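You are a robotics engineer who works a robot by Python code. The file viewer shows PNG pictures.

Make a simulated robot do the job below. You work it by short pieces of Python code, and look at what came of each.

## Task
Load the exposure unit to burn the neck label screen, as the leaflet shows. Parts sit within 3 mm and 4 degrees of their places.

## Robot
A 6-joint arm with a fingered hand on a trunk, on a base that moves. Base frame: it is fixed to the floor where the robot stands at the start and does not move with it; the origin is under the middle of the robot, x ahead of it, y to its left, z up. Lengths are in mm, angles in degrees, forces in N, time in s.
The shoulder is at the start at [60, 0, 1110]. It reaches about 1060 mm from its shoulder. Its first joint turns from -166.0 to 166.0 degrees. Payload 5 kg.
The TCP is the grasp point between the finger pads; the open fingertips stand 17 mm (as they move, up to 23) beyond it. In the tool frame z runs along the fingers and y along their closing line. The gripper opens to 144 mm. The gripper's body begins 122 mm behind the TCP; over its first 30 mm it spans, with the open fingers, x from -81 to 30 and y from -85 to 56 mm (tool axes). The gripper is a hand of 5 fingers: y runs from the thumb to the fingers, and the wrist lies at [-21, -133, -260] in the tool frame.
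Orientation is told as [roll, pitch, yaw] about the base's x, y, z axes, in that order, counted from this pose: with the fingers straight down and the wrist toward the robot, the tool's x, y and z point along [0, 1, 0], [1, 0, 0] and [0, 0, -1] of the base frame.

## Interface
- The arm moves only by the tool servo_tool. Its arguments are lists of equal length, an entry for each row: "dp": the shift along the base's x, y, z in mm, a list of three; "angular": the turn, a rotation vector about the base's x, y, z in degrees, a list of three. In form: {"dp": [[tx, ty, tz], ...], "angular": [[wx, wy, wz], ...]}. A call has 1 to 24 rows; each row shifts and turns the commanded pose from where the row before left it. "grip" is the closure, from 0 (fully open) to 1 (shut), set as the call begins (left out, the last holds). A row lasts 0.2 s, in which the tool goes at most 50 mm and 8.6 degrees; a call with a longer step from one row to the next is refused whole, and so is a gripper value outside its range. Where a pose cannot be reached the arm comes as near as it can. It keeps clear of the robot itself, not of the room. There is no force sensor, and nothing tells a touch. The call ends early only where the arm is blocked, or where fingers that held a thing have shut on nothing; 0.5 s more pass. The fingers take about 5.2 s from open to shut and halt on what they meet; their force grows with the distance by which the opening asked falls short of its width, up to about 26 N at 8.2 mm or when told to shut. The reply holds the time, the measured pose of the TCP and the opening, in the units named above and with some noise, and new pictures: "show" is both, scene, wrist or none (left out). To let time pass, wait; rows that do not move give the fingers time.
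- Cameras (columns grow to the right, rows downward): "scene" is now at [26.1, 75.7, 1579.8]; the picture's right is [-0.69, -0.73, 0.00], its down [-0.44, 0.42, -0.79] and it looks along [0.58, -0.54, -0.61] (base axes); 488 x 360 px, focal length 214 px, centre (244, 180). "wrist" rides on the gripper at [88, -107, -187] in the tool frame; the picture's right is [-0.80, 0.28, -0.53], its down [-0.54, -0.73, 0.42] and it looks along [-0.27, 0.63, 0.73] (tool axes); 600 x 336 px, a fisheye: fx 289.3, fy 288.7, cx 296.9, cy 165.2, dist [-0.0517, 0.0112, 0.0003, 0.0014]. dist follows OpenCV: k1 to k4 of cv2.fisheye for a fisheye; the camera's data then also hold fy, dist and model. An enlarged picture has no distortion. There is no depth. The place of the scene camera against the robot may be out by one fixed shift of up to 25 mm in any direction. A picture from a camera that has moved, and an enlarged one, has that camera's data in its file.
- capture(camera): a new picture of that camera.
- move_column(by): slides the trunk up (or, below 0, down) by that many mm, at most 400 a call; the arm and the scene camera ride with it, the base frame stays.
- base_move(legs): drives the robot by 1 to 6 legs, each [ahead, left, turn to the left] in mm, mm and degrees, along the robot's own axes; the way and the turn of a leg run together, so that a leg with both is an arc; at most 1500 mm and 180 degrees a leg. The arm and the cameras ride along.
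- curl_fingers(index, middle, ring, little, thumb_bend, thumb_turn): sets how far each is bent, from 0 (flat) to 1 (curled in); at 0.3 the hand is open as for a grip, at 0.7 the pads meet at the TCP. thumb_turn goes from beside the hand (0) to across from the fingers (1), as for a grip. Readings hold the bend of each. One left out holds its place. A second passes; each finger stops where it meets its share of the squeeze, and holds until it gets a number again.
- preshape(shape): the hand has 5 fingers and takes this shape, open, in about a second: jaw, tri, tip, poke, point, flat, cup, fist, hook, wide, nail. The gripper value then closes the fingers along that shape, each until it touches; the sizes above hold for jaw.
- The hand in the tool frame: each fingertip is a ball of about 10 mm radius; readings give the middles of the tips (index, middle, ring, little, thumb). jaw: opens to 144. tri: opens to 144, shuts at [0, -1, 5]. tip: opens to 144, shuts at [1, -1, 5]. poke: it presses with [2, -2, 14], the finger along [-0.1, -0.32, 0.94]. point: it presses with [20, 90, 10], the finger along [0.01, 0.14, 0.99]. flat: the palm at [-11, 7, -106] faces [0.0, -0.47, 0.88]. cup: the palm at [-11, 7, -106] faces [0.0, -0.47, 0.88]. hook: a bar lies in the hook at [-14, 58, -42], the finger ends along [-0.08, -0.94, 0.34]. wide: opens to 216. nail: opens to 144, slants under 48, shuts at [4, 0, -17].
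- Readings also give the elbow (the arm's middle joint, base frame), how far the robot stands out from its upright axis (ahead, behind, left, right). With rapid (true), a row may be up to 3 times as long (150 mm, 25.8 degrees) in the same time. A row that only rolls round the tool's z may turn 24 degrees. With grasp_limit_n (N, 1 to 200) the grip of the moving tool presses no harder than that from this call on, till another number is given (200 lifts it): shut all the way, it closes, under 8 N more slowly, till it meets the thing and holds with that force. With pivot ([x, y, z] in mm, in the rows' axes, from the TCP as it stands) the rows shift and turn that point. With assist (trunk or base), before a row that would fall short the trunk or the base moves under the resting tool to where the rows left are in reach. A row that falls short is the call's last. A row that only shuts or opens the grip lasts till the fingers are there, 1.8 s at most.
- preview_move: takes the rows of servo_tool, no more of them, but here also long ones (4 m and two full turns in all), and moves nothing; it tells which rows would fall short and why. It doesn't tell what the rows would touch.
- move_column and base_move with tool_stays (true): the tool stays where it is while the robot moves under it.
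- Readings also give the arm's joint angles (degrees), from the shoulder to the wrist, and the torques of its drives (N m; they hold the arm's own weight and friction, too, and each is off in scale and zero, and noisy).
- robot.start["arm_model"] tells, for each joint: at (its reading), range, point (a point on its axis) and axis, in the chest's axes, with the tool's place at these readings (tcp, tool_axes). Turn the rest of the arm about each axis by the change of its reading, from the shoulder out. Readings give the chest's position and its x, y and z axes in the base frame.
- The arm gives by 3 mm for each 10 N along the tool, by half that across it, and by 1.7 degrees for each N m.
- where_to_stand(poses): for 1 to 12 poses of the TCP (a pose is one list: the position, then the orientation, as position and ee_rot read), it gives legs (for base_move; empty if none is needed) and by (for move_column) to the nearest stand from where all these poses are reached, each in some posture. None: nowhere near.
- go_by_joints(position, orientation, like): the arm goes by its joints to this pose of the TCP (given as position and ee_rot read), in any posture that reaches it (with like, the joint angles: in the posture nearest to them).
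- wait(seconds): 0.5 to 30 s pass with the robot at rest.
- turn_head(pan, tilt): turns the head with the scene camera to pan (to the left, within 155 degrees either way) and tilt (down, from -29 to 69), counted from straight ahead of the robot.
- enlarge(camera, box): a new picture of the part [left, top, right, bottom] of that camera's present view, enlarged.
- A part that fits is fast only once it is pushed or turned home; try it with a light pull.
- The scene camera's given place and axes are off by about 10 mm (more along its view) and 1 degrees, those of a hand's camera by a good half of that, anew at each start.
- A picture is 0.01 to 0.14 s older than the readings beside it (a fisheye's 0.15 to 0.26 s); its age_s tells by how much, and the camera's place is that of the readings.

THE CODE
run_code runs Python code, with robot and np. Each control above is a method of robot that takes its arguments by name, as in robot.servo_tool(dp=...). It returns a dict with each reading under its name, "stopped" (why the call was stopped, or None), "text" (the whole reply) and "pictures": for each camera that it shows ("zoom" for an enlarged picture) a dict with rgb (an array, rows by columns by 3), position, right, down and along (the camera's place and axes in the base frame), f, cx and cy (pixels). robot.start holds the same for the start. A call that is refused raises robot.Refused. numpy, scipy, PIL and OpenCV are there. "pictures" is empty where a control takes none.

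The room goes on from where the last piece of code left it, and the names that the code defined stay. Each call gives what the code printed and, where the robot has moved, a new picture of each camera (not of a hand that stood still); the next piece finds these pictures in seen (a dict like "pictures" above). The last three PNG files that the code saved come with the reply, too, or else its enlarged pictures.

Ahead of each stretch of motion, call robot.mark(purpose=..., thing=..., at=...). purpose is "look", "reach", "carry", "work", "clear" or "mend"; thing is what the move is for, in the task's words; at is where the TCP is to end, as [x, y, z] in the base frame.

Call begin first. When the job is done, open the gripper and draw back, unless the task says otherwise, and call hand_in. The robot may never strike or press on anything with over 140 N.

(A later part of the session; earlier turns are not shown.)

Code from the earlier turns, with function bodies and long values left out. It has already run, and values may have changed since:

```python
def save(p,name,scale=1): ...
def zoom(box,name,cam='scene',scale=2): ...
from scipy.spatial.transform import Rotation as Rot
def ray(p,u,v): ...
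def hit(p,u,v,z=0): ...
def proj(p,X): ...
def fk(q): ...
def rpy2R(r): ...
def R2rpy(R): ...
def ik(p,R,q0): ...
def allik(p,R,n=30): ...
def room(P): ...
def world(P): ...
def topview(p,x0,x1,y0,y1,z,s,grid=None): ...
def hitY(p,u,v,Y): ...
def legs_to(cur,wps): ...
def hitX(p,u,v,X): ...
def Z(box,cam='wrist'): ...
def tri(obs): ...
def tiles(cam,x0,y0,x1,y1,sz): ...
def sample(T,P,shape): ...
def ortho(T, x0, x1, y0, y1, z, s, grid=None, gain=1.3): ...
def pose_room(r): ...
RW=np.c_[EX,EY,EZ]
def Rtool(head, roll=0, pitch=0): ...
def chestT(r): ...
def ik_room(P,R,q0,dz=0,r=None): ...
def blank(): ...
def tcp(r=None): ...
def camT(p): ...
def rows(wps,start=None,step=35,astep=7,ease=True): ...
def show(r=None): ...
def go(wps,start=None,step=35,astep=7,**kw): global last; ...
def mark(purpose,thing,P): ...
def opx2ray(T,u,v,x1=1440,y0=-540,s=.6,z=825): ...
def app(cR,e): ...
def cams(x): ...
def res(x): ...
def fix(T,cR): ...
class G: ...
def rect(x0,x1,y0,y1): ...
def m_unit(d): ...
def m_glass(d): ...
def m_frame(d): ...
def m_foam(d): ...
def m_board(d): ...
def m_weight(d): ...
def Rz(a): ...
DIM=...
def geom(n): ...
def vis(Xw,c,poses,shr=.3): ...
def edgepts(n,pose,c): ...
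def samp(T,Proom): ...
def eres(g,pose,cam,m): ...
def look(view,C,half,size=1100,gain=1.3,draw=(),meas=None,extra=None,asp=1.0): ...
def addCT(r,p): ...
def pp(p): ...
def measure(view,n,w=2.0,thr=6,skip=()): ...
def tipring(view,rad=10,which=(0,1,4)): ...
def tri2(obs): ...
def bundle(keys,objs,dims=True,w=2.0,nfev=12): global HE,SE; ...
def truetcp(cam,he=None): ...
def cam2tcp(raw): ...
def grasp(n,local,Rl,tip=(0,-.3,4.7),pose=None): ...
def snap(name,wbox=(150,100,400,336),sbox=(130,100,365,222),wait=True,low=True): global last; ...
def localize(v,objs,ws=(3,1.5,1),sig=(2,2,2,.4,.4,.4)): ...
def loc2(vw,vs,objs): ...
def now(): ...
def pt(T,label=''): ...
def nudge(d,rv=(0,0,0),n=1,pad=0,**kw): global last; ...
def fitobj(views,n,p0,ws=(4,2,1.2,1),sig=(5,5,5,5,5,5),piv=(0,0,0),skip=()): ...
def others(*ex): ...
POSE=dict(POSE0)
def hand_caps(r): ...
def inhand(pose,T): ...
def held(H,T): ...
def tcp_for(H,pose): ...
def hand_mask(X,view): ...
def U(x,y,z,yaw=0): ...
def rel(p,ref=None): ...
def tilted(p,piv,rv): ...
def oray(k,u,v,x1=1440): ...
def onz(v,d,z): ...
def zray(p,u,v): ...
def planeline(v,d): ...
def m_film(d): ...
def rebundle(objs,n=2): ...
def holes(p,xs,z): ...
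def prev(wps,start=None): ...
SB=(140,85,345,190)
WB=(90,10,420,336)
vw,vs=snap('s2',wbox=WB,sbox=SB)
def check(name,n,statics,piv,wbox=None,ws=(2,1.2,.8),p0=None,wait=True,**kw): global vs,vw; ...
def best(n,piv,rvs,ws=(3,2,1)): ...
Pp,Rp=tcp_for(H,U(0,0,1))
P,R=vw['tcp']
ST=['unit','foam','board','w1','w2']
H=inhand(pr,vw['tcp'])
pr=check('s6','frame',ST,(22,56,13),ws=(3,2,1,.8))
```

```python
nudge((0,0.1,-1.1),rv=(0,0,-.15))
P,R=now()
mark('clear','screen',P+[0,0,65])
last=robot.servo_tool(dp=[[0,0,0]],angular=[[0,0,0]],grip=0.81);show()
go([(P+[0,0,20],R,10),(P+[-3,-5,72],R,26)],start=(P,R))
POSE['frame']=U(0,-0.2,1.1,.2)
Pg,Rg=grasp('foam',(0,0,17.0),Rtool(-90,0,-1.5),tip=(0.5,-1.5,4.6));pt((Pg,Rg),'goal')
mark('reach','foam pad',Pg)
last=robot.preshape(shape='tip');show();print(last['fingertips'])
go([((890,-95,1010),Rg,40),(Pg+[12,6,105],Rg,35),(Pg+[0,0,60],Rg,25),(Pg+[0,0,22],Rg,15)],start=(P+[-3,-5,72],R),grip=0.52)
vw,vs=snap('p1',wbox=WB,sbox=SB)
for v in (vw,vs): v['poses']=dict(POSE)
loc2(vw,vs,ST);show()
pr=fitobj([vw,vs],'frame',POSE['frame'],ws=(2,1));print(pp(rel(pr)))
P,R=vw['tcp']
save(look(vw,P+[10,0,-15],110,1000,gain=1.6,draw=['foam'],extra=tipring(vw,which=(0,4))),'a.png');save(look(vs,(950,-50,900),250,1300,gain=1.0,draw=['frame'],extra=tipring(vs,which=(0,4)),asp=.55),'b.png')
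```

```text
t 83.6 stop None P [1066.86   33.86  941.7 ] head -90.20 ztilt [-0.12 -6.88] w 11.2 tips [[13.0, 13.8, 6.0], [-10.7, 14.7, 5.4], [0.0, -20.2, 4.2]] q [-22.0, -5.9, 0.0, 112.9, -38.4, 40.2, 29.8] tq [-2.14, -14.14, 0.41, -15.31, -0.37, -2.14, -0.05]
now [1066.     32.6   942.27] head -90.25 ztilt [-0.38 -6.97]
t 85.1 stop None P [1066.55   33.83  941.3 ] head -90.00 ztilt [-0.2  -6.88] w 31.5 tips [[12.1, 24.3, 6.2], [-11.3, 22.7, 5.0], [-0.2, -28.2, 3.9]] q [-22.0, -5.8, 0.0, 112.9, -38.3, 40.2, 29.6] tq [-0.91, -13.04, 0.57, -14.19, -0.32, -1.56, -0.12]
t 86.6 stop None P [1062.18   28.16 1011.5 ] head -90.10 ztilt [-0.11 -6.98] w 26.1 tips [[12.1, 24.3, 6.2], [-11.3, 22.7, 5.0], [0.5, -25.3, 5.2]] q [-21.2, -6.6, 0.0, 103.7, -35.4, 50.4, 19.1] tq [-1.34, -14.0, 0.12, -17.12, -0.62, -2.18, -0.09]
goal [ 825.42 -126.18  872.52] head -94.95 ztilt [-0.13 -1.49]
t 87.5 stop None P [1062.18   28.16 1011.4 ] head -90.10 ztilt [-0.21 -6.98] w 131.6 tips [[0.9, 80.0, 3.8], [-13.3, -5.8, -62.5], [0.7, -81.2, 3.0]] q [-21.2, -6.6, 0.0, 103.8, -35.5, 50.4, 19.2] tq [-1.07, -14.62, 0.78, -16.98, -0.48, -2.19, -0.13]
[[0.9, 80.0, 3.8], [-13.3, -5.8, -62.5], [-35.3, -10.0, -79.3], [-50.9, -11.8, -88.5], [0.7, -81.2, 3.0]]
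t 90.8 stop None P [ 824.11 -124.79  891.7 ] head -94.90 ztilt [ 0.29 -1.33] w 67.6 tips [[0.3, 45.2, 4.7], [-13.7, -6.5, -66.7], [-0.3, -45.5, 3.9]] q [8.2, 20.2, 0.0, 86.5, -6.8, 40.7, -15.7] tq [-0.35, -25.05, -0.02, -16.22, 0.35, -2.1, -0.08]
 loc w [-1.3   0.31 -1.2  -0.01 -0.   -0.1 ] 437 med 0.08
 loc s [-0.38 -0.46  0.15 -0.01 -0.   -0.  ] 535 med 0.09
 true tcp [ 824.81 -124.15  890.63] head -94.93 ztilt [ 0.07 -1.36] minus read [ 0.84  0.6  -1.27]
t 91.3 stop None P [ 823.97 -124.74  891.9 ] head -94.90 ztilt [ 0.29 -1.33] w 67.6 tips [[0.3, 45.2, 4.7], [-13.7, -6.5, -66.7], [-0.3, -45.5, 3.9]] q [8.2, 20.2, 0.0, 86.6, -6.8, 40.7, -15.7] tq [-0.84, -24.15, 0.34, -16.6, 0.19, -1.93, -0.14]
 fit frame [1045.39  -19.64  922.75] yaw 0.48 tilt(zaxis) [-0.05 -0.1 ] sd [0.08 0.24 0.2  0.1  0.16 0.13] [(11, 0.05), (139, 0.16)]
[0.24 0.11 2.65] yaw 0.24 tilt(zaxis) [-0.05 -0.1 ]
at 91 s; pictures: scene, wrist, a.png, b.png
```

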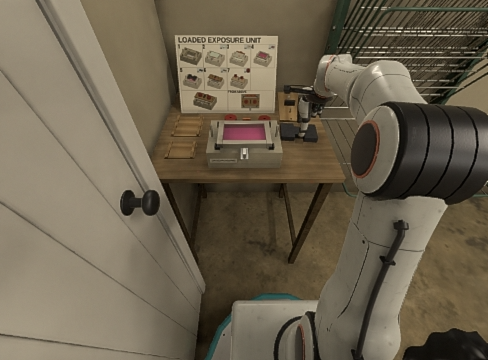

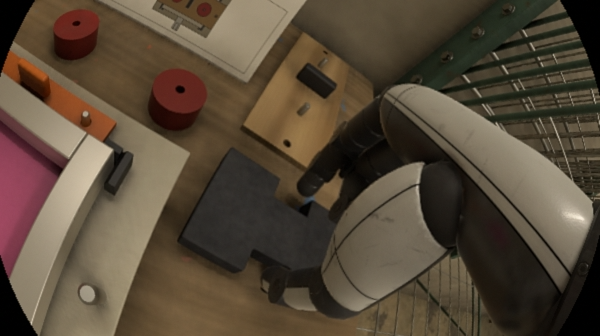

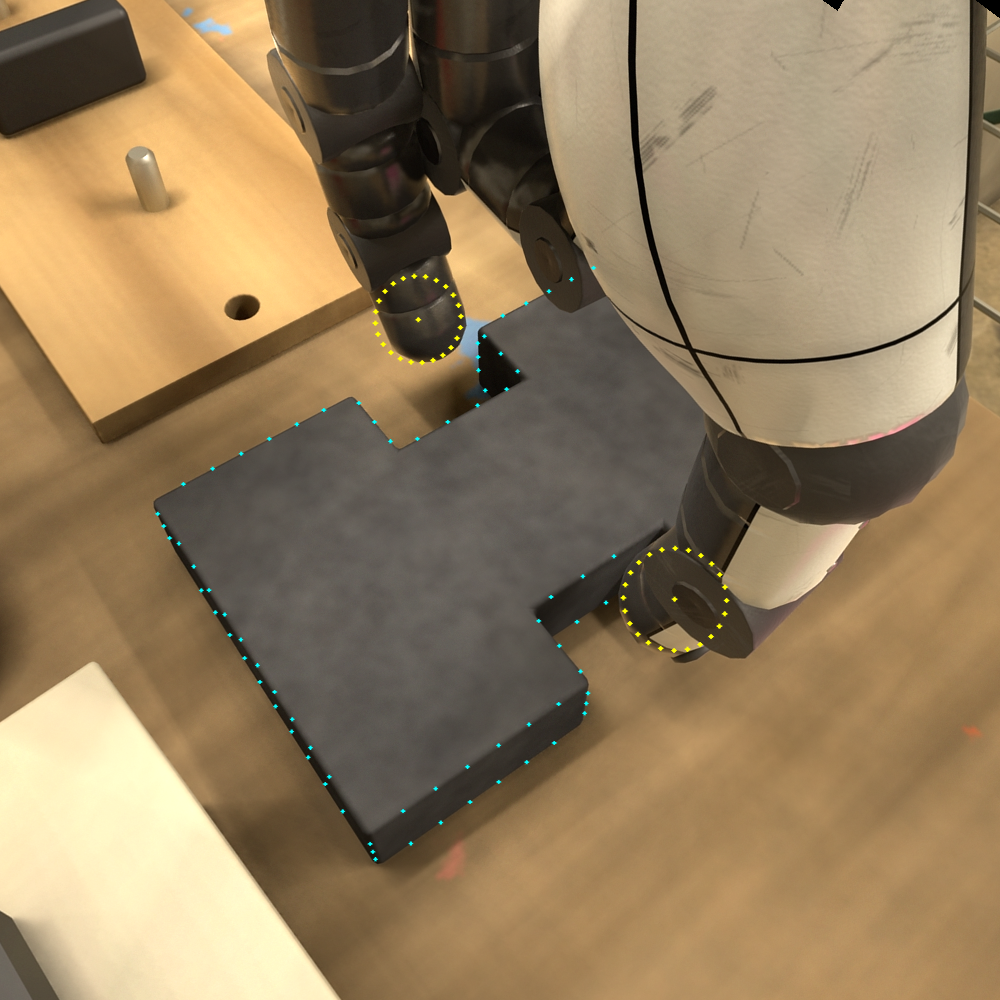

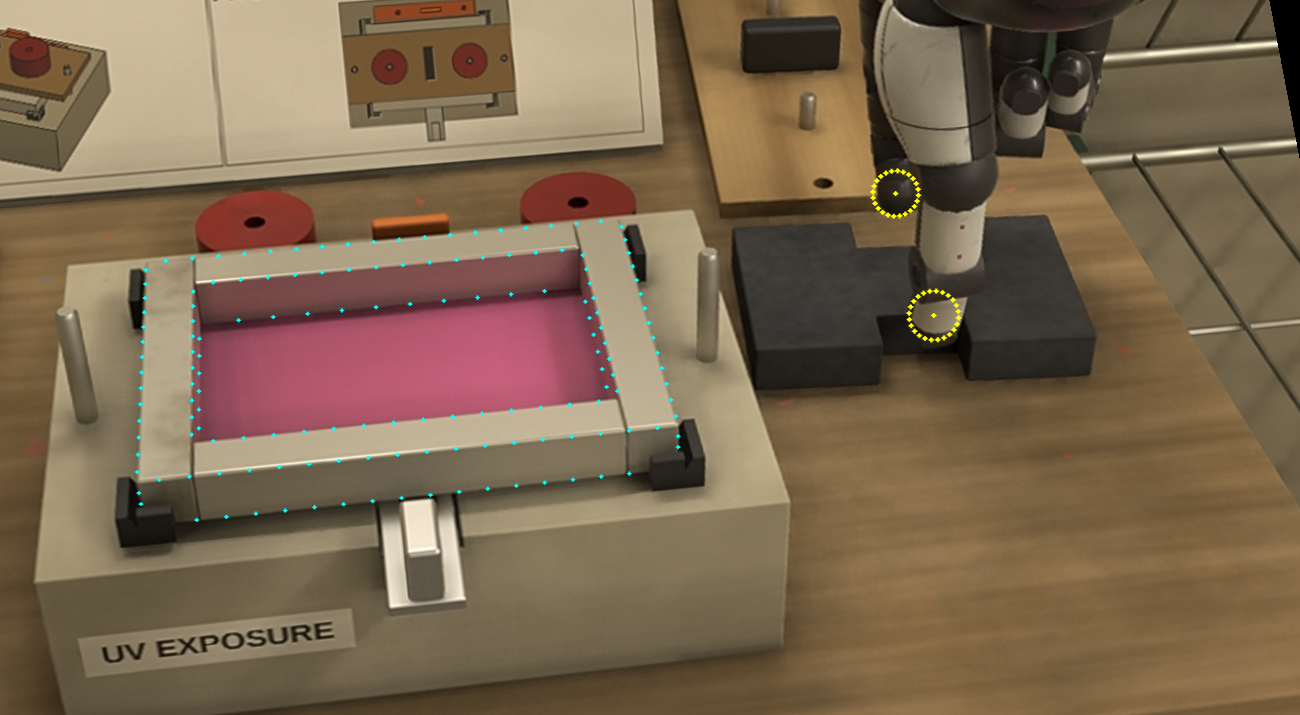

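```python
vw['T']=vw['T']+tiles('wrist',0,40,130,336,95)
loc2(vw,vs,ST)
pr=fitobj([vw,vs],'frame',pr,ws=(1.5,1,.8));print(pp(rel(pr)));POSE['frame']=pr
pf=fitobj([vw,vs],'film',POSE['film'],ws=(1.5,1),sig=(1,1,1,.3,.3,.3));print(pp(rel(pf)))
Pg,Rg=grasp('foam',(0,0,16.8),Rtool(-90,0,-1.0),tip=(0.1,-1.0,4.3));pt((Pg,Rg),'goal')
go([(Pg+[0,0,.3],Rg,9)],start=vw['tcp'])
vw,vs=snap('p2',wbox=WB,sbox=SB)
for v in (vw,vs): v['poses']=dict(POSE)
loc2(vw,vs,ST)
P,R=vw['tcp']
for i in (0,4): print(i,(P+R@np.array(last['fingertips'][i])-POSE['foam'][0])@POSE['foam'][1])
blank()
```

```text
loc w [-1.36  0.33 -1.19 -0.01  0.   -0.07] 522 med 0.07
 loc s [-0.38 -0.46  0.15 -0.01 -0.   -0.  ] 535 med 0.09
 true tcp [ 824.86 -124.13  890.57] head -94.95 ztilt [ 0.08 -1.37] minus read [ 0.89  0.61 -1.33]
 fit frame [1045.39  -19.79  922.66] yaw 0.49 tilt(zaxis) [-0.06 -0.09] sd [0.07 0.13 0.16 0.1  0.13 0.1 ] [(54, 0.08), (135, 0.16)]
[ 0.24 -0.03  2.56] yaw 0.25 tilt(zaxis) [-0.06 -0.09]
 fit film [1044.95  -98.23  923.99] yaw 0.14 tilt(zaxis) [-0.01 -0.01] sd [0.19 0.17 0.26 0.26 0.19 0.15] [(50, 0.1), (16, 0.32)]
[ -0.53 -78.48   3.88] yaw -0.10 tilt(zaxis) [-0.01 -0.01]
goal [ 825.86 -125.77  871.99] head -94.95 ztilt [-0.09 -1.  ]
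t 92.3 stop None P [ 825.39 -127.18  874.1 ] head -94.90 ztilt [ 0.14 -0.71] w 67.6 tips [[0.3, 45.2, 4.7], [-13.7, -6.5, -66.7], [-0.3, -45.5, 3.9]] q [8.1, 21.4, 0.0, 87.0, -6.6, 39.3, -15.3] tq [-0.93, -24.46, 0.68, -16.02, 0.24, -1.97, -0.04]
 loc w [-0.41  1.98  0.34 -0.05 -0.04 -0.01] 416 med 0.09
 loc s [-0.38 -0.46  0.16 -0.01 -0.   -0.  ] 510 med 0.09
 true tcp [ 825.37 -125.93  873.3 ] head -94.90 ztilt [ 0.02 -0.76] minus read [-0.02  1.25 -0.8 ]
0 [ -0.23 -46.39  18.32]
4 [-0.9  44.31 17.93]
at 93 s; pictures: scene, wrist, a.png
```

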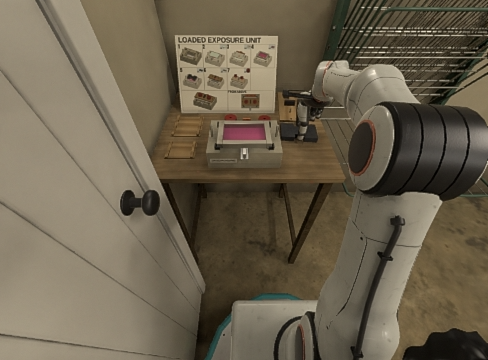

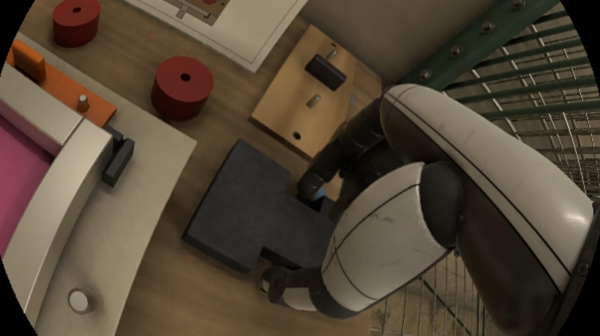

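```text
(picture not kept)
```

```python
nudge((0.3,0.2,-0.9),pad=5,grip=1.0,grasp_limit_n=8)
ST=['unit','frame','board','w1','w2']
pm=check('p3','foam',ST,(0,0,17),ws=(4,2,1),p0=POSE['foam']);print(pp(POSE['foam']))
P,R=vw['tcp']
save(look(vw,P+[10,0,-10],80,800,gain=1.8,draw=['foam'],extra=tipring(vw,which=(0,4))),'a.png')
```

```text
t 95.2 stop None P [ 825.63 -127.73  873.3 ] head -94.90 ztilt [ 0.14 -0.71] w 47.0 tips [[1.1, 33.7, 5.7], [-12.9, -4.7, -83.1], [0.1, -33.3, 4.6]] q [8.1, 21.4, 0.0, 87.2, -6.5, 39.1, -15.2] tq [-0.39, -24.05, 0.58, -16.65, 0.25, -1.88, -0.07]
now [ 824.77 -127.23  872.17] head -94.90 ztilt [ 0.16 -0.75]
 loc w [-1.36  0.68 -1.09  0.    0.11 -0.02] 361 med 0.08
 loc s [-0.25 -0.4   0.   -0.01 -0.01  0.01] 562 med 0.10
 true tcp [ 825.58 -125.86  872.17] head -94.92 ztilt [ 0.07 -0.8 ] minus read [-0.05  1.86 -1.13]
 predicted rel [-219.55 -104.17  -69.23] yaw -5.19 tilt(zaxis) [0. 0.]
 fit foam [ 826.62 -126.45  851.01] yaw -4.63 tilt(zaxis) [-0.12  0.04] sd [0.09 0.19 0.23 0.19 0.17 0.11] [(62, 0.1), (85, 0.17)]
 rel [-218.98 -105.77  -69.09] yaw -4.87 tilt(zaxis) [-0.12  0.04]
 tips [[-0.1, -33.3, 15.9], [-14.1, 4.2, 104.8], [-0.8, 33.7, 16.1]]
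t 95.7 stop None P [ 825.63 -127.73  873.3 ] head -94.90 ztilt [ 0.14 -0.71] w 47.0 tips [[1.1, 33.7, 5.7], [-13.1, -2.5, -83.7], [0.1, -33.3, 4.6]] q [8.1, 21.4, 0.0, 87.2, -6.5, 39.1, -15.2] tq [-0.8, -24.59, 0.56, -16.11, 0.19, -2.01, -0.06]
[ 826.04 -124.85  850.88] yaw -4.95 tilt(zaxis) [0. 0.]
at 96 s; pictures: scene, wrist, a.png
```

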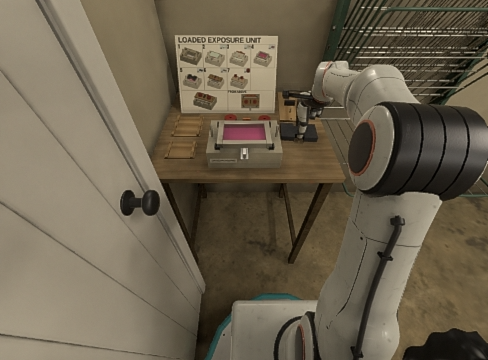

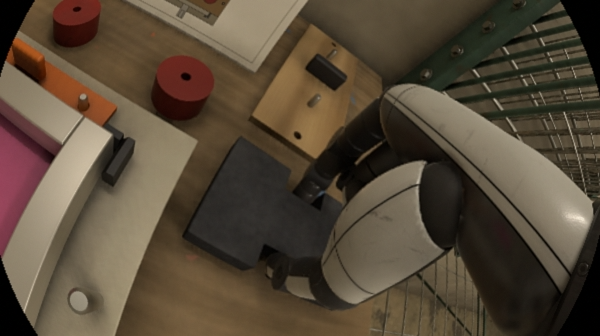

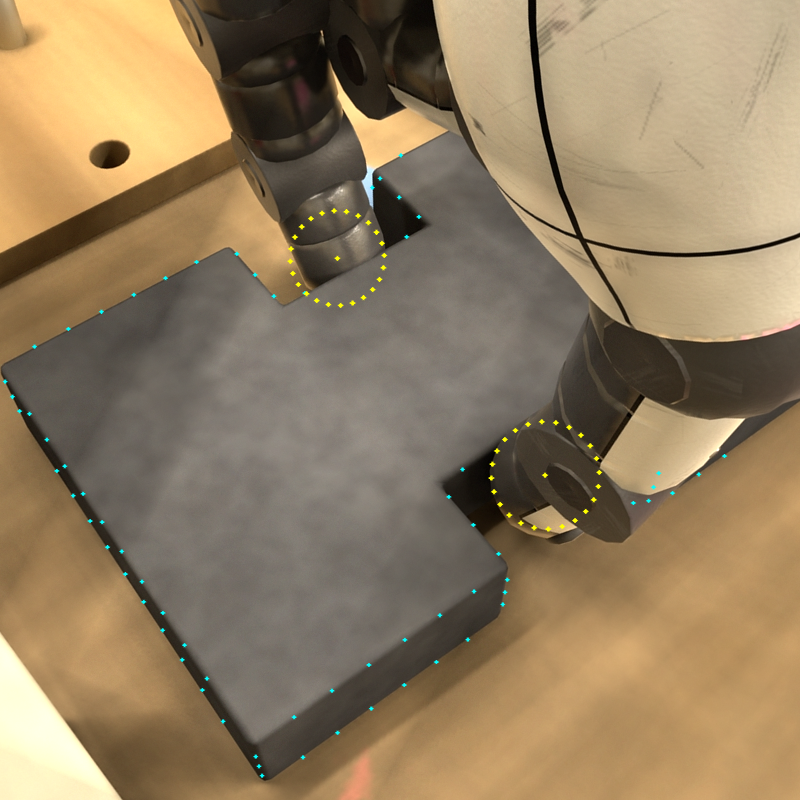

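```python
H=inhand(pm,vw['tcp'])
def F(x,y,z,yaw=0): t,R=POSE['frame'];yw=Rot.from_matrix(R).as_euler('ZYX',degrees=True)[0];return t+Rz(yw)@np.array([x,y,z],float),Rz(yw+yaw)
Pp,Rp=tcp_for(H,F(0,0,1));pt((Pp,Rp),'place')
mark('carry','foam pad',Pp)
P,R=vw['tcp']
go([(P+[0,0,12],R,6),(P+[0,5,85],R,25),(P+[8,20,125],Rp,30),(P+[45,45,140],Rp,38),(Pp+[-35,-8,66],Rp,40),(Pp+[-8,-1,58],Rp,28),(Pp+[0,0,40],Rp,20),(Pp+[0,0,24],Rp,9)],start=(P,R))
pm=check('p4','foam',ST,(0,0,17),ws=(5,3,2,1,.8));print('in frame',pp(rel(pm,POSE['frame'])))
save(look(vw,pm[0]+[20,0,0],120,1000,gain=1.4,draw=['foam','frame']),'a.png');save(look(vs,pm[0],135,1100,gain=1.0,draw=['foam'],asp=.65),'b.png')
```

```text
place [1044.34  -19.31  944.82] head -89.80 ztilt [ 0.02 -0.76]
t 99.7 stop None P [1044.89  -20.04  968.  ] head -89.80 ztilt [ 0.  -0.7] w 47.0 tips [[1.1, 33.7, 5.7], [-13.1, -2.5, -83.7], [0.1, -33.3, 4.6]] q [-15.7, 4.0, 0.0, 96.1, -27.5, 51.3, 9.3] tq [-0.08, -18.64, 0.19, -16.52, -0.25, -2.06, -0.19]
 loc w [-0.19  0.79 -0.52 -0.    0.07  0.05] 372 med 0.09
 loc s [-0.27 -0.42  0.02 -0.01 -0.01  0.01] 471 med 0.10
 true tcp [1044.23  -19.21  968.29] head -89.88 ztilt [-0.16 -0.85] minus read [-0.56  0.87 -0.01]
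 predicted rel [ 0.06  0.04 27.03] yaw 0.16 tilt(zaxis) [0.17 0.09]
 fit foam [1045.36  -16.65  949.21] yaw 0.64 tilt(zaxis) [ 0.26 -0.41] sd [0.08 0.16 0.23 0.24 0.2  0.12] [(43, 0.17), (87, 0.26)]
 rel [ 0.22  3.1  29.1 ] yaw 0.40 tilt(zaxis) [ 0.25 -0.41]
 tips [[-0.4, -36.2, 14.1], [-14.4, 2.1, 102.7], [-0.8, 30.8, 13.8]]
t 100.2 stop None P [1044.79  -20.08  968.3 ] head -90.00 ztilt [ 0.  -0.8] w 47.0 tips [[1.1, 33.7, 5.7], [-13.1, -2.5, -83.7], [0.1, -33.3, 4.6]] q [-15.7, 4.0, 0.0, 96.1, -27.5, 51.3, 9.2] tq [-0.91, -18.44, 0.51, -17.15, -0.27, -2.04, -0.19]
in frame [ 0.02  3.18 26.54] yaw 0.15 tilt(zaxis) [ 0.31 -0.32]
at 100 s; pictures: scene, wrist, a.png, b.png
```

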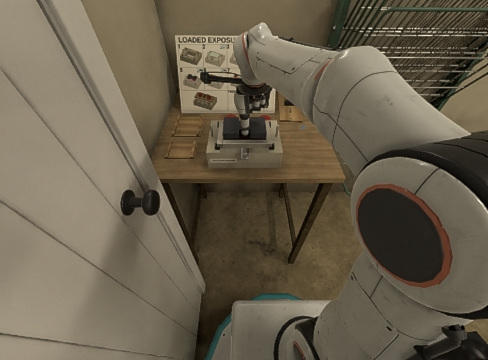

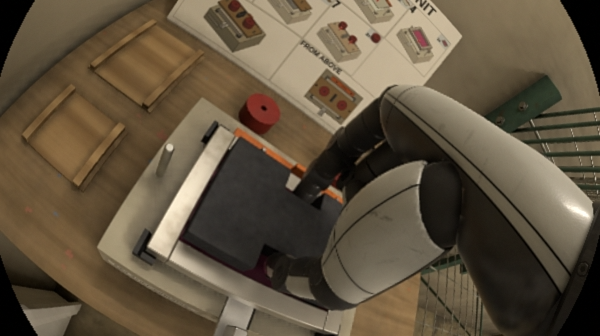

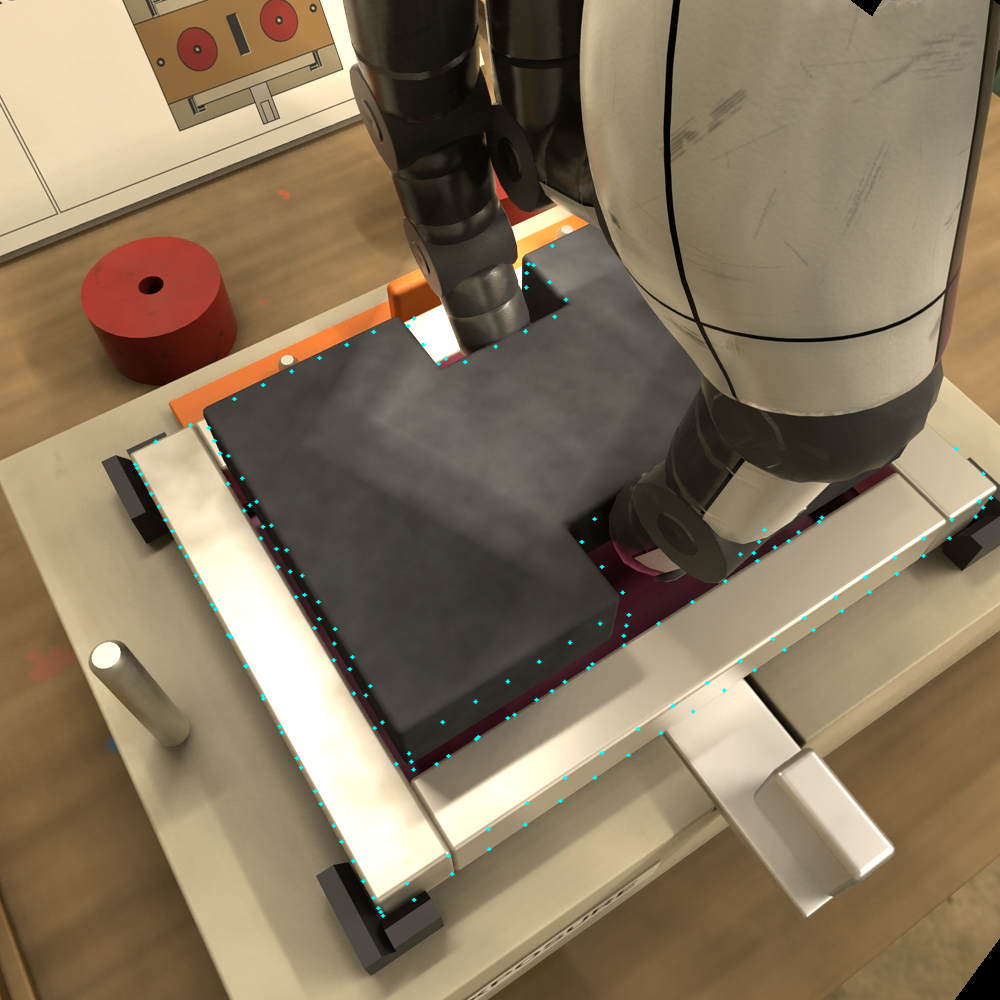

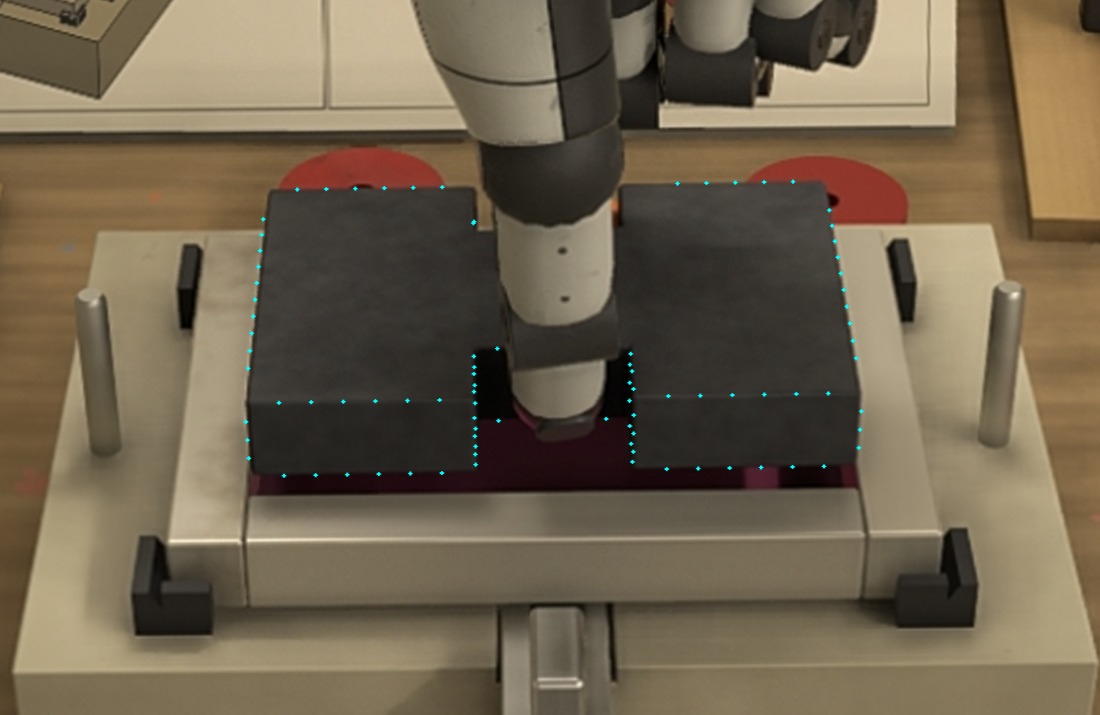

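```python
_m1=measure
def measure(view,n,w=2.0,thr=6,skip=()):
    return _m1(view,n,w,2.5 if n=='foam' else thr,skip)
pm=fitobj([vw,vs],'foam',held(H,vw['tcp']),ws=(1.2,.8,.8),piv=(0,0,17),sig=(.7,.7,.7,2,2,2));print('in frame',pp(rel(pm,POSE['frame'])))
save(look(vw,pm[0]+[20,0,0],100,1000,gain=1.9,draw=['foam']),'a.png')
```

```text
fit foam [1045.18  -19.63  947.29] yaw 0.36 tilt(zaxis) [ 0.42 -0.21] sd [0.07 0.17 0.2  0.2  0.17 0.11] [(65, 0.11), (86, 0.14)]
in frame [-0.19  0.2  24.63] yaw -0.13 tilt(zaxis) [ 0.48 -0.13]
at 100 s; pictures: a.png
```

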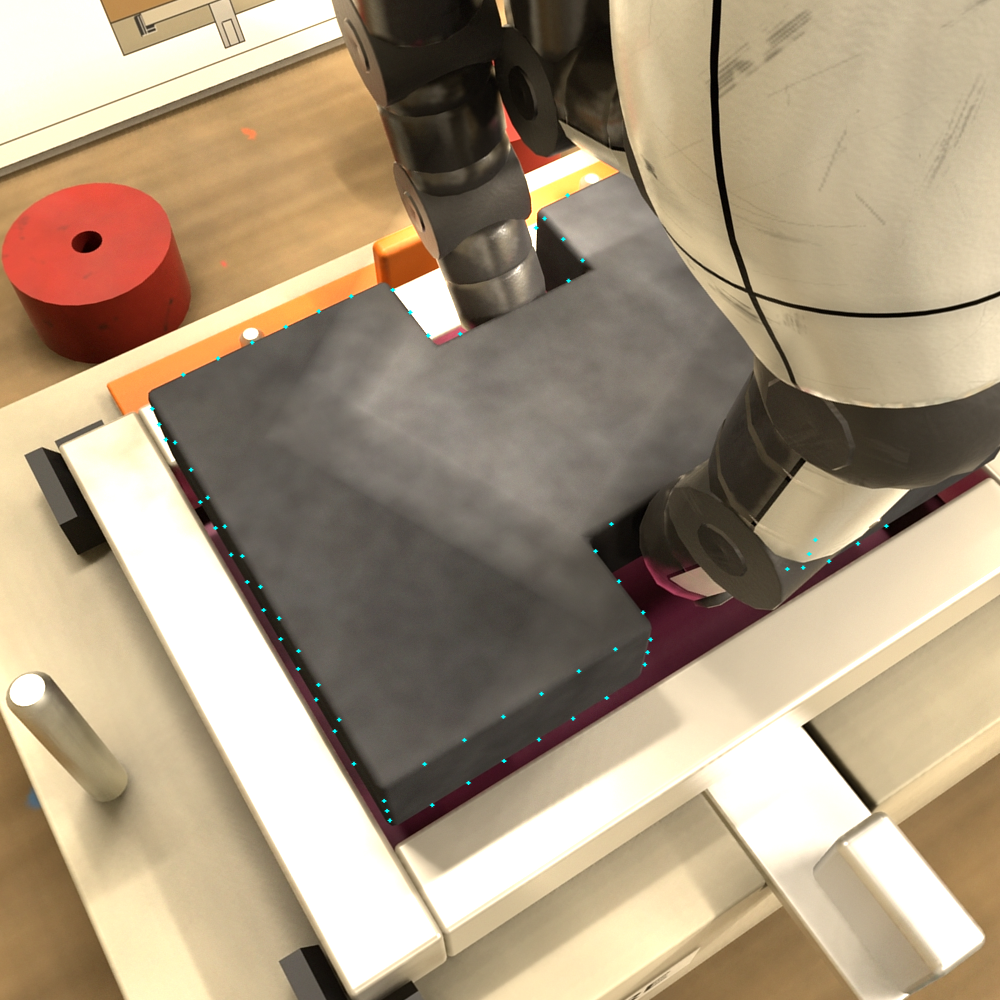

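```python
H=inhand(pm,vw['tcp'])
go([tcp_for(H,F(0,0,21.5)),tcp_for(H,F(0,0,4.5))],start=vw['tcp'],step=3.5,astep=1)
pm=check('p5','foam',ST,(0,0,17),ws=(1.2,.8,.8),sig=(.7,.7,.7,2,2,2));print('in frame',pp(rel(pm,POSE['frame'])))
save(look(vw,pm[0]+[10,0,15],85,1000,gain=1.4,draw=['foam']),'a.png');save(look(vs,pm[0],115,1000,gain=1.0,asp=.65),'b.png')
```

```text
t 101.8 stop None P [1043.67  -20.25  948.  ] head -89.90 ztilt [ 0.4 -1.2] w 46.6 tips [[1.1, 33.7, 5.7], [-13.1, -2.5, -83.7], [0.1, -33.3, 4.6]] q [-15.5, 4.1, 0.0, 98.9, -26.6, 47.3, 11.3] tq [-1.08, -18.79, 0.38, -16.92, -0.3, -2.09, -0.01]
 loc w [-0.99  1.71 -0.61  0.16  0.01  0.01] 348 med 0.09
 loc s [-0.16 -0.24  0.1   0.   -0.01  0.01] 494 med 0.10
 true tcp [1044.28  -20.14  948.62] head -89.89 ztilt [ 0.3  -1.31] minus read [0.65 0.02 0.42]
 predicted rel [ 0.23 -0.98  7.52] yaw 0.12 tilt(zaxis) [-0.03  0.25]
 fit foam [1045.44  -20.49  927.46] yaw 0.41 tilt(zaxis) [-0.12  0.56] sd [0.1  0.24 0.27 0.24 0.2  0.14] [(45, 0.07), (55, 0.27)]
 rel [ 0.28 -0.73  7.36] yaw 0.17 tilt(zaxis) [-0.12  0.56]
 tips [[-0.2, -33.6, 15.9], [-14.5, 3.8, 104.8], [-0.8, 33.4, 16.1]]
t 102.3 stop None P [1043.63  -20.16  948.2 ] head -89.90 ztilt [ 0.4 -1.2] w 46.6 tips [[1.1, 33.7, 5.7], [-13.1, -2.5, -83.7], [0.1, -33.3, 4.6]] q [-15.5, 4.1, 0.0, 98.9, -26.7, 47.3, 11.3] tq [-0.78, -17.75, 0.09, -16.47, -0.36, -2.06, -0.09]
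in frame [ 0.05 -0.7   4.8 ] yaw -0.09 tilt(zaxis) [-0.06  0.65]
at 102 s; pictures: scene, wrist, a.png, b.png
```

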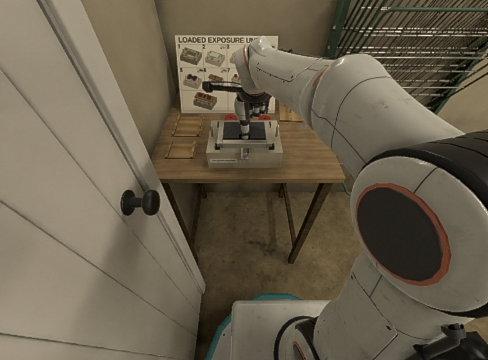

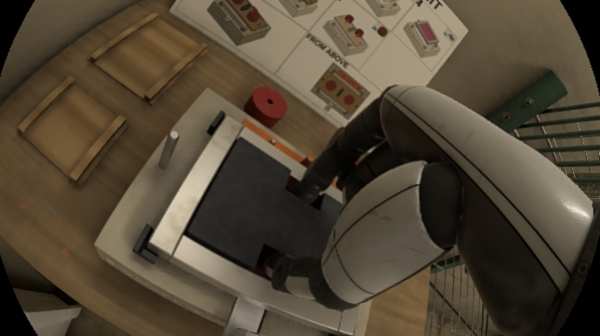

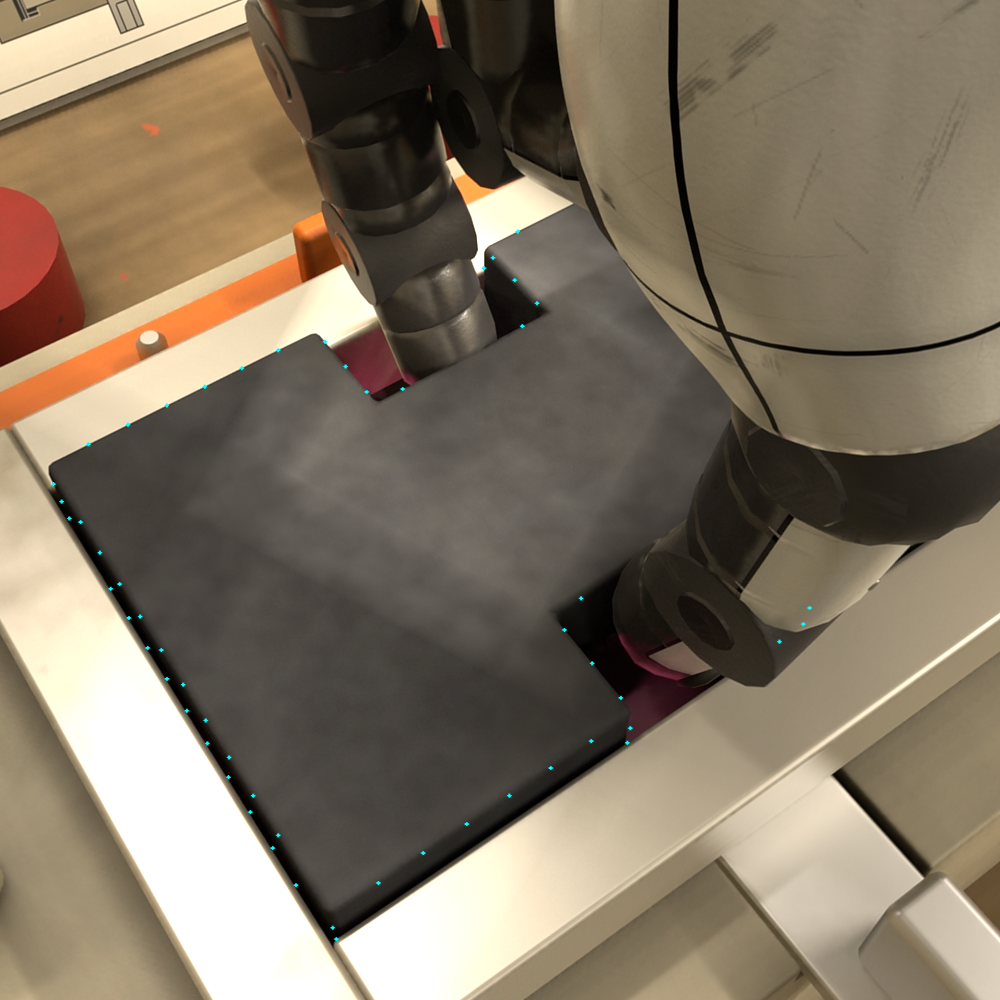

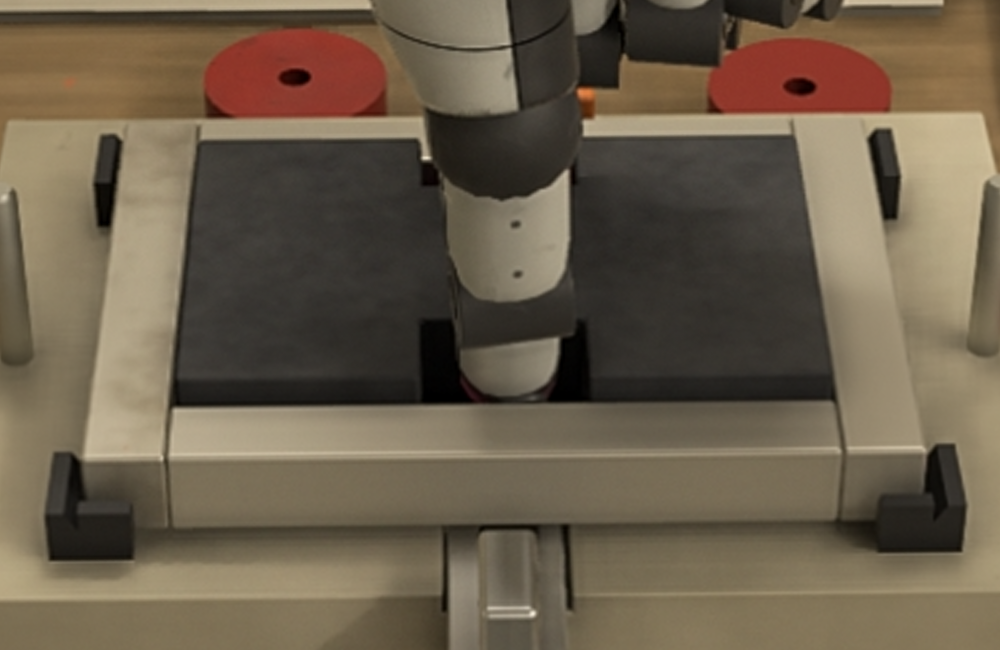

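```python
P,R=vw['tcp']
mark('clear','foam pad',P+[0,0,65])
last=robot.servo_tool(dp=[[0,0,0]]*2,angular=[[0,0,0]]*2,grip=0.625);show()
go([(P+[0,0,9],R,4.5),(P+[0,0,28],R,10),(P+[-3,-3,68],R,22)],start=(P,R))
POSE['foam']=F(0,-.5,1)
pm=check('p6','foam',ST,(0,0,17),ws=(1.5,1,.8),sig=(1,1,2,1,1,1),p0=POSE['foam']);print('in frame',pp(rel(pm,POSE['frame'])))
pr=fitobj([vw,vs],'frame',POSE['frame'],ws=(1.5,1,.8));print(pp(rel(pr)))
save(look(vw,pm[0]+[10,0,15],120,900,gain=1.4,draw=['foam']),'a.png');save(look(vs,pm[0],135,1000,gain=1.0,asp=.65),'b.png')
```

```text
t 103.8 stop None P [1043.43  -20.47  947.9 ] head -89.90 ztilt [ 0.3 -1.3] w 54.8 tips [[1.3, 35.7, 4.6], [-13.1, -2.5, -83.7], [0.0, -36.5, 3.9]] q [-15.5, 4.0, 0.0, 99.0, -26.8, 47.1, 11.5] tq [-1.31, -18.93, 0.4, -16.94, -0.27, -1.99, -0.07]
t 105.5 stop None P [1043.45  -23.2  1018.  ] head -90.00 ztilt [ 0.4 -1.2] w 55.9 tips [[0.3, 37.4, 4.6], [-11.6, -6.3, -67.6], [0.1, -37.9, 4.0]] q [-15.3, 3.8, 0.0, 89.5, -27.6, 58.4, 4.7] tq [-0.97, -17.33, 0.53, -16.7, -0.39, -2.15, -0.07]
 loc w [ 0.48  0.29  0.68 -0.13 -0.01 -0.1 ] 436 med 0.14
 loc s [-0.4  -0.85  0.12 -0.04  0.   -0.  ] 614 med 0.12
 true tcp [1043.65  -22.95 1017.71] head -89.88 ztilt [ 0.25 -1.16] minus read [ 0.25  0.38 -0.19]
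 predicted rel [ 0.24 -0.53  3.56] yaw 0.25 tilt(zaxis) [0. 0.]
 fit foam [1045.38  -19.68  923.61] yaw 0.46 tilt(zaxis) [-0.1  0.1] sd [0.09 0.15 0.21 0.18 0.2  0.13] [(80, 0.13), (72, 0.14)]
 rel [0.23 0.07 3.51] yaw 0.22 tilt(zaxis) [-0.1  0.1]
 tips [[-1.5, -40.9, 90.2], [-13.3, 4.2, 161.5], [-1.3, 34.4, 89.4]]
t 106.0 stop None P [1043.4   -23.33 1017.9 ] head -90.00 ztilt [ 0.4 -1.2] w 55.9 tips [[0.3, 37.4, 4.6], [-11.6, -6.3, -67.6], [0.1, -37.9, 4.0]] q [-15.3, 3.8, 0.0, 89.5, -27.6, 58.3, 4.7] tq [-0.57, -18.25, -0.08, -16.49, -0.25, -2.08, -0.05]
in frame [-0.01  0.1   0.95] yaw -0.03 tilt(zaxis) [-0.05  0.19]
 fit frame [1045.38  -19.58  922.4 ] yaw 0.39 tilt(zaxis) [-0.   -0.05] sd [0.06 0.08 0.14 0.1  0.14 0.07] [(120, 0.14), (108, 0.23)]
[0.23 0.18 2.3 ] yaw 0.15 tilt(zaxis) [-0.01 -0.05]
at 106 s; pictures: scene, wrist, a.png, b.png
```

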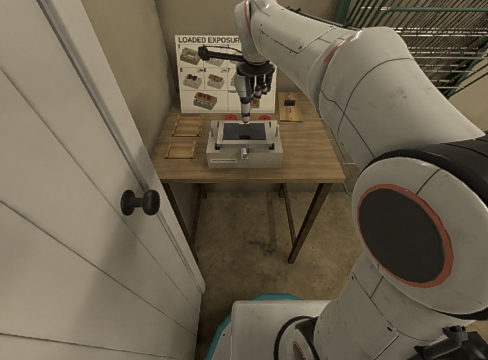

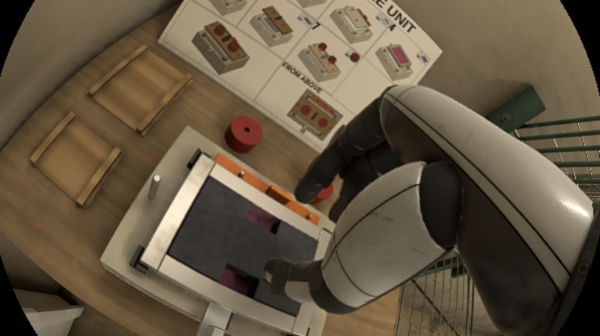

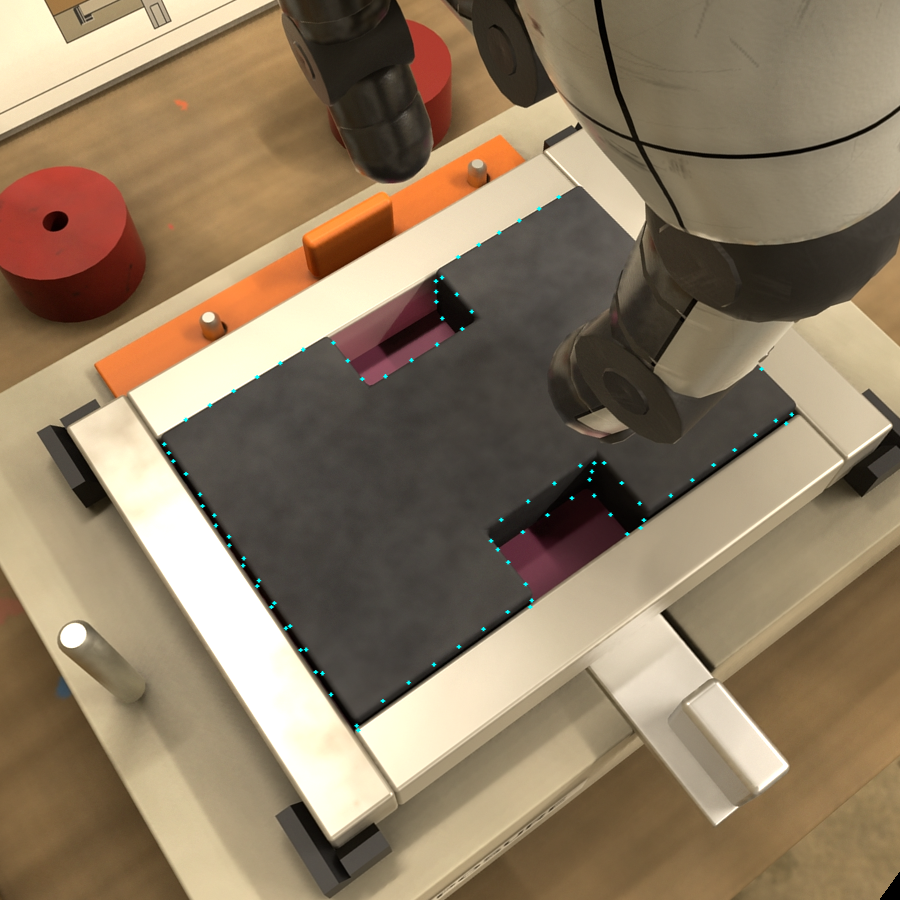

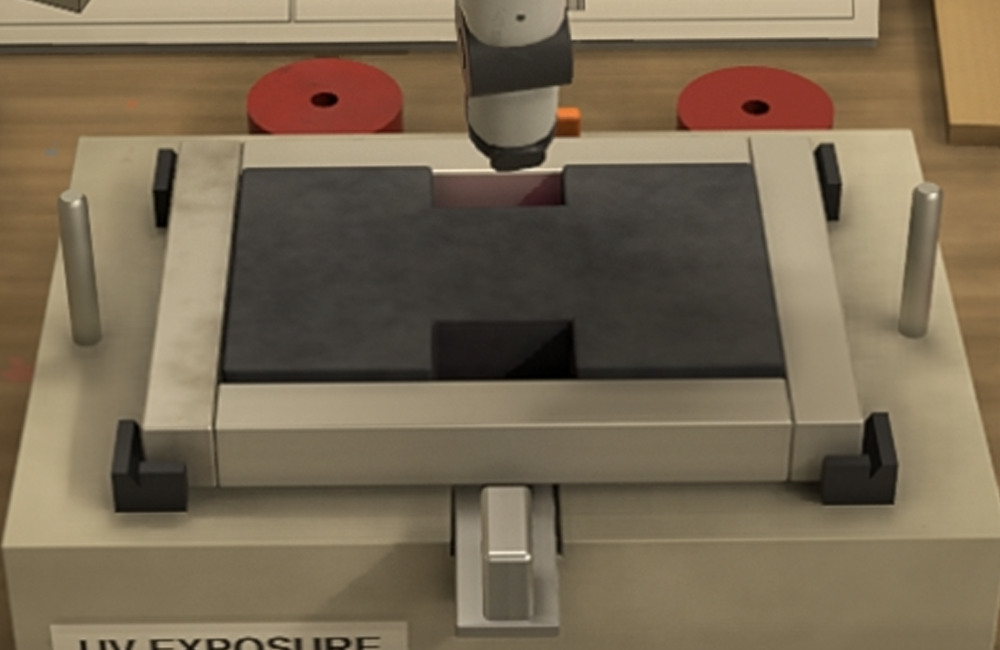

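```python
POSE['foam']=pm;POSE['frame']=pr
print({k:round(v,2) for k,v in DIM['board'].items()},DIM['w1'])
Pg,Rg=grasp('board',(0,0,16),Rtool(180,0,-2.5),tip=(0,-2.5,4.5));pt((Pg,Rg),'goal')
H=inhand(POSE['board'],(Pg,Rg))
zb=3.5+21.0+9.2
Pp,Rp=tcp_for(H,U(0,0,zb,180));pt((Pp,Rp),'place')
def boardpath(P,R,Pp,Rp):
    return [(P+[0,0,12],R,6),(P+[0,12,60],R,22),(P+[3,60,112],R,32),((850,-215,1018),Rz(12)@R,38),((935,-105,1022),Rz(55)@R,38),(Pp+[-22,-10,46],Rz(-5)@Rp,36),(Pp+[0,0,31],Rp,12)]
o=np.array([0,125,0])
print(prev([(np.array([900,-240,1010])+o,Rg),(Pg+o+[0,10,70],Rg),(Pg+o,Rg)]+[(np.array(w[0])+o,w[1]) for w in boardpath(Pg,Rg,Pp,Rp)]))
dp,an=rows(boardpath(Pg,Rg,Pp,Rp),(Pg,Rg));P,R=Pg,Rg
cs=np.array([(x,y,-9) for x in np.linspace(-125,125,9) for y in (-50,50)])
for d_,a_ in zip(dp,an):
    P=P+RW.T@d_;R=Rot.from_rotvec(RW.T@a_,degrees=True).as_matrix()@R;t,Ro=held(H,(P,R));X=cs@Ro.T+t
    gap=np.maximum(906-X[:,0],X[:,1]-(-276-.567*(X[:,2]-854)));print(int(gap.min()),int(X[:,2].min()),int(X[:,0].max()),end=' | ')
Rw=Rtool(-90,0,-1)
print(prev([(np.array(p)+o,Rw) for p in [(1101,-204,1020),(1101,-204,872),(1101,-190,1020),(1105,-20,1030),(1105,-20,975),(959,-197,1020),(959,-197,872),(959,-190,1020),(985,-20,1030),(985,-20,975),(985,-20,1080)]]))
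```

```text
{'a': 124.7, 'b': 49.75, 't': 9.06, 'hx': 111.67, 'hr': 4.62, 'px': 59.97, 'ph': 18.31, 'pr': 4.07, 'pr2': 2.73, 'hw': 7.08, 'hl': 24.3, 'hh': 24.61} {'r': 25.84754065616489, 'h': 27.970145196145538, 'hr': 4.570439876316281}
goal [ 831.73 -339.66  879.79] head -93.99 ztilt [-0.17 -2.49]
place [1047.45  -19.75  974.41] head 0.24 ztilt [2.5  0.01]
every row is in reach

19 856 890 | 19 862 890 | 19 878 890 | 22 894 890 | 22 910 890 | 23 927 891 | 24 944 892 | 25 962 893 | 9 975 896 | 22 988 916 | 46 988 940 | 36 989 963 | 53 990 985 | 71 990 1006 | 90 991 1026 | 111 991 1044 | 133 992 1061 | 156 992 1083 | 181 991 1103 | 207 991 1121 | 235 991 1137 | 263 990 1151 | 267 985 1158 | 271 980 1164 | 274 975 1170 | every row is in reach
at 106 s; pictures: scene, wrist
```

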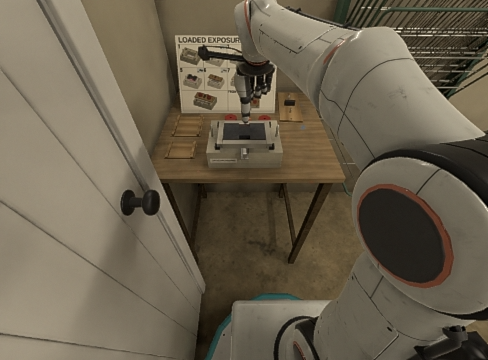

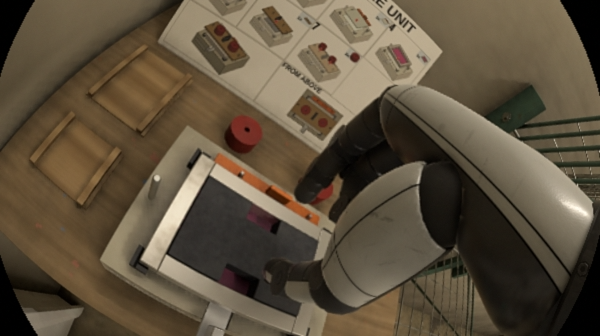

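```python
mark('reach','board',Pg)
last=robot.preshape(shape='tri')
last=robot.base_move(legs=[[125,0,0]]);show();print(pose_room(last))
go([((870,-235,1005),Rg,40),(Pg+[0,22,85],Rg,36),(Pg+[0,2,50],Rg,22),(Pg+[0,0,24],Rg,14)],start=now(),grip=0.76,grasp_limit_n=200)
SB=(135,90,360,215)
vw,vs=snap('b1',wbox=WB,sbox=SB)
for v in (vw,vs): v['poses']=dict(POSE)
loc2(vw,vs,['unit','frame','foam','board','w1','w2']);show()
P,R=vw['tcp']
for i in (0,1,4): print(i,(P+R@np.array(last['fingertips'][i])-POSE['board'][0])@POSE['board'][1])
save(look(vw,P+[10,20,-25],130,900,gain=1.4,draw=['board'],extra=tipring(vw)),'a.png')
```

```text
t 108.7 stop None P [1044.05 -148.7  1018.6 ] head -89.90 ztilt [ 0.4 -1.1] w 140.9 tips [[13.0, 82.6, 5.0], [-12.3, 81.2, 5.8], [0.1, -83.1, 2.8]] q [-15.3, 3.9, 0.0, 89.6, -27.6, 58.3, 4.7] tq [-0.39, -18.59, 0.24, -16.86, -0.27, -2.09, -0.14]
[892.15 508.64 -89.72]
t 111.5 stop None P [ 829.19 -339.05  904.3 ] head -93.60 ztilt [-0.25 -2.39] w 34.1 tips [[12.3, 26.4, 6.3], [-12.1, 26.9, 4.8], [0.4, -27.9, 4.0]] q [6.9, 34.7, 0.0, 63.4, -10.3, 49.5, -17.2] tq [-0.84, -29.18, 0.07, -16.6, 0.24, -2.02, -0.06]
 loc w [ 0.49  1.25  2.35 -0.25  0.15 -0.06] 16 med 0.24
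 loc s [ 0.09 -0.1   0.21 -0.   -0.01 -0.01] 578 med 0.09
 true tcp [ 827.18 -339.74  903.38] head -93.90 ztilt [-0.61 -2.29] minus read [-1.92 -0.65 -1.02]
t 112.2 stop None P [ 829.1  -339.09  904.4 ] head -93.60 ztilt [-0.25 -2.39] w 34.1 tips [[12.3, 26.4, 6.3], [-12.1, 26.9, 4.8], [0.4, -27.9, 4.0]] q [6.9, 34.7, 0.0, 63.4, -10.3, 49.4, -17.2] tq [-0.77, -29.38, 0.81, -16.82, 0.27, -1.99, -0.11]
0 [-29.32  -7.75  38.88]
1 [-29.79  16.63  40.59]
4 [25.01  4.22 39.07]
at 112 s; pictures: scene, wrist, a.png
```

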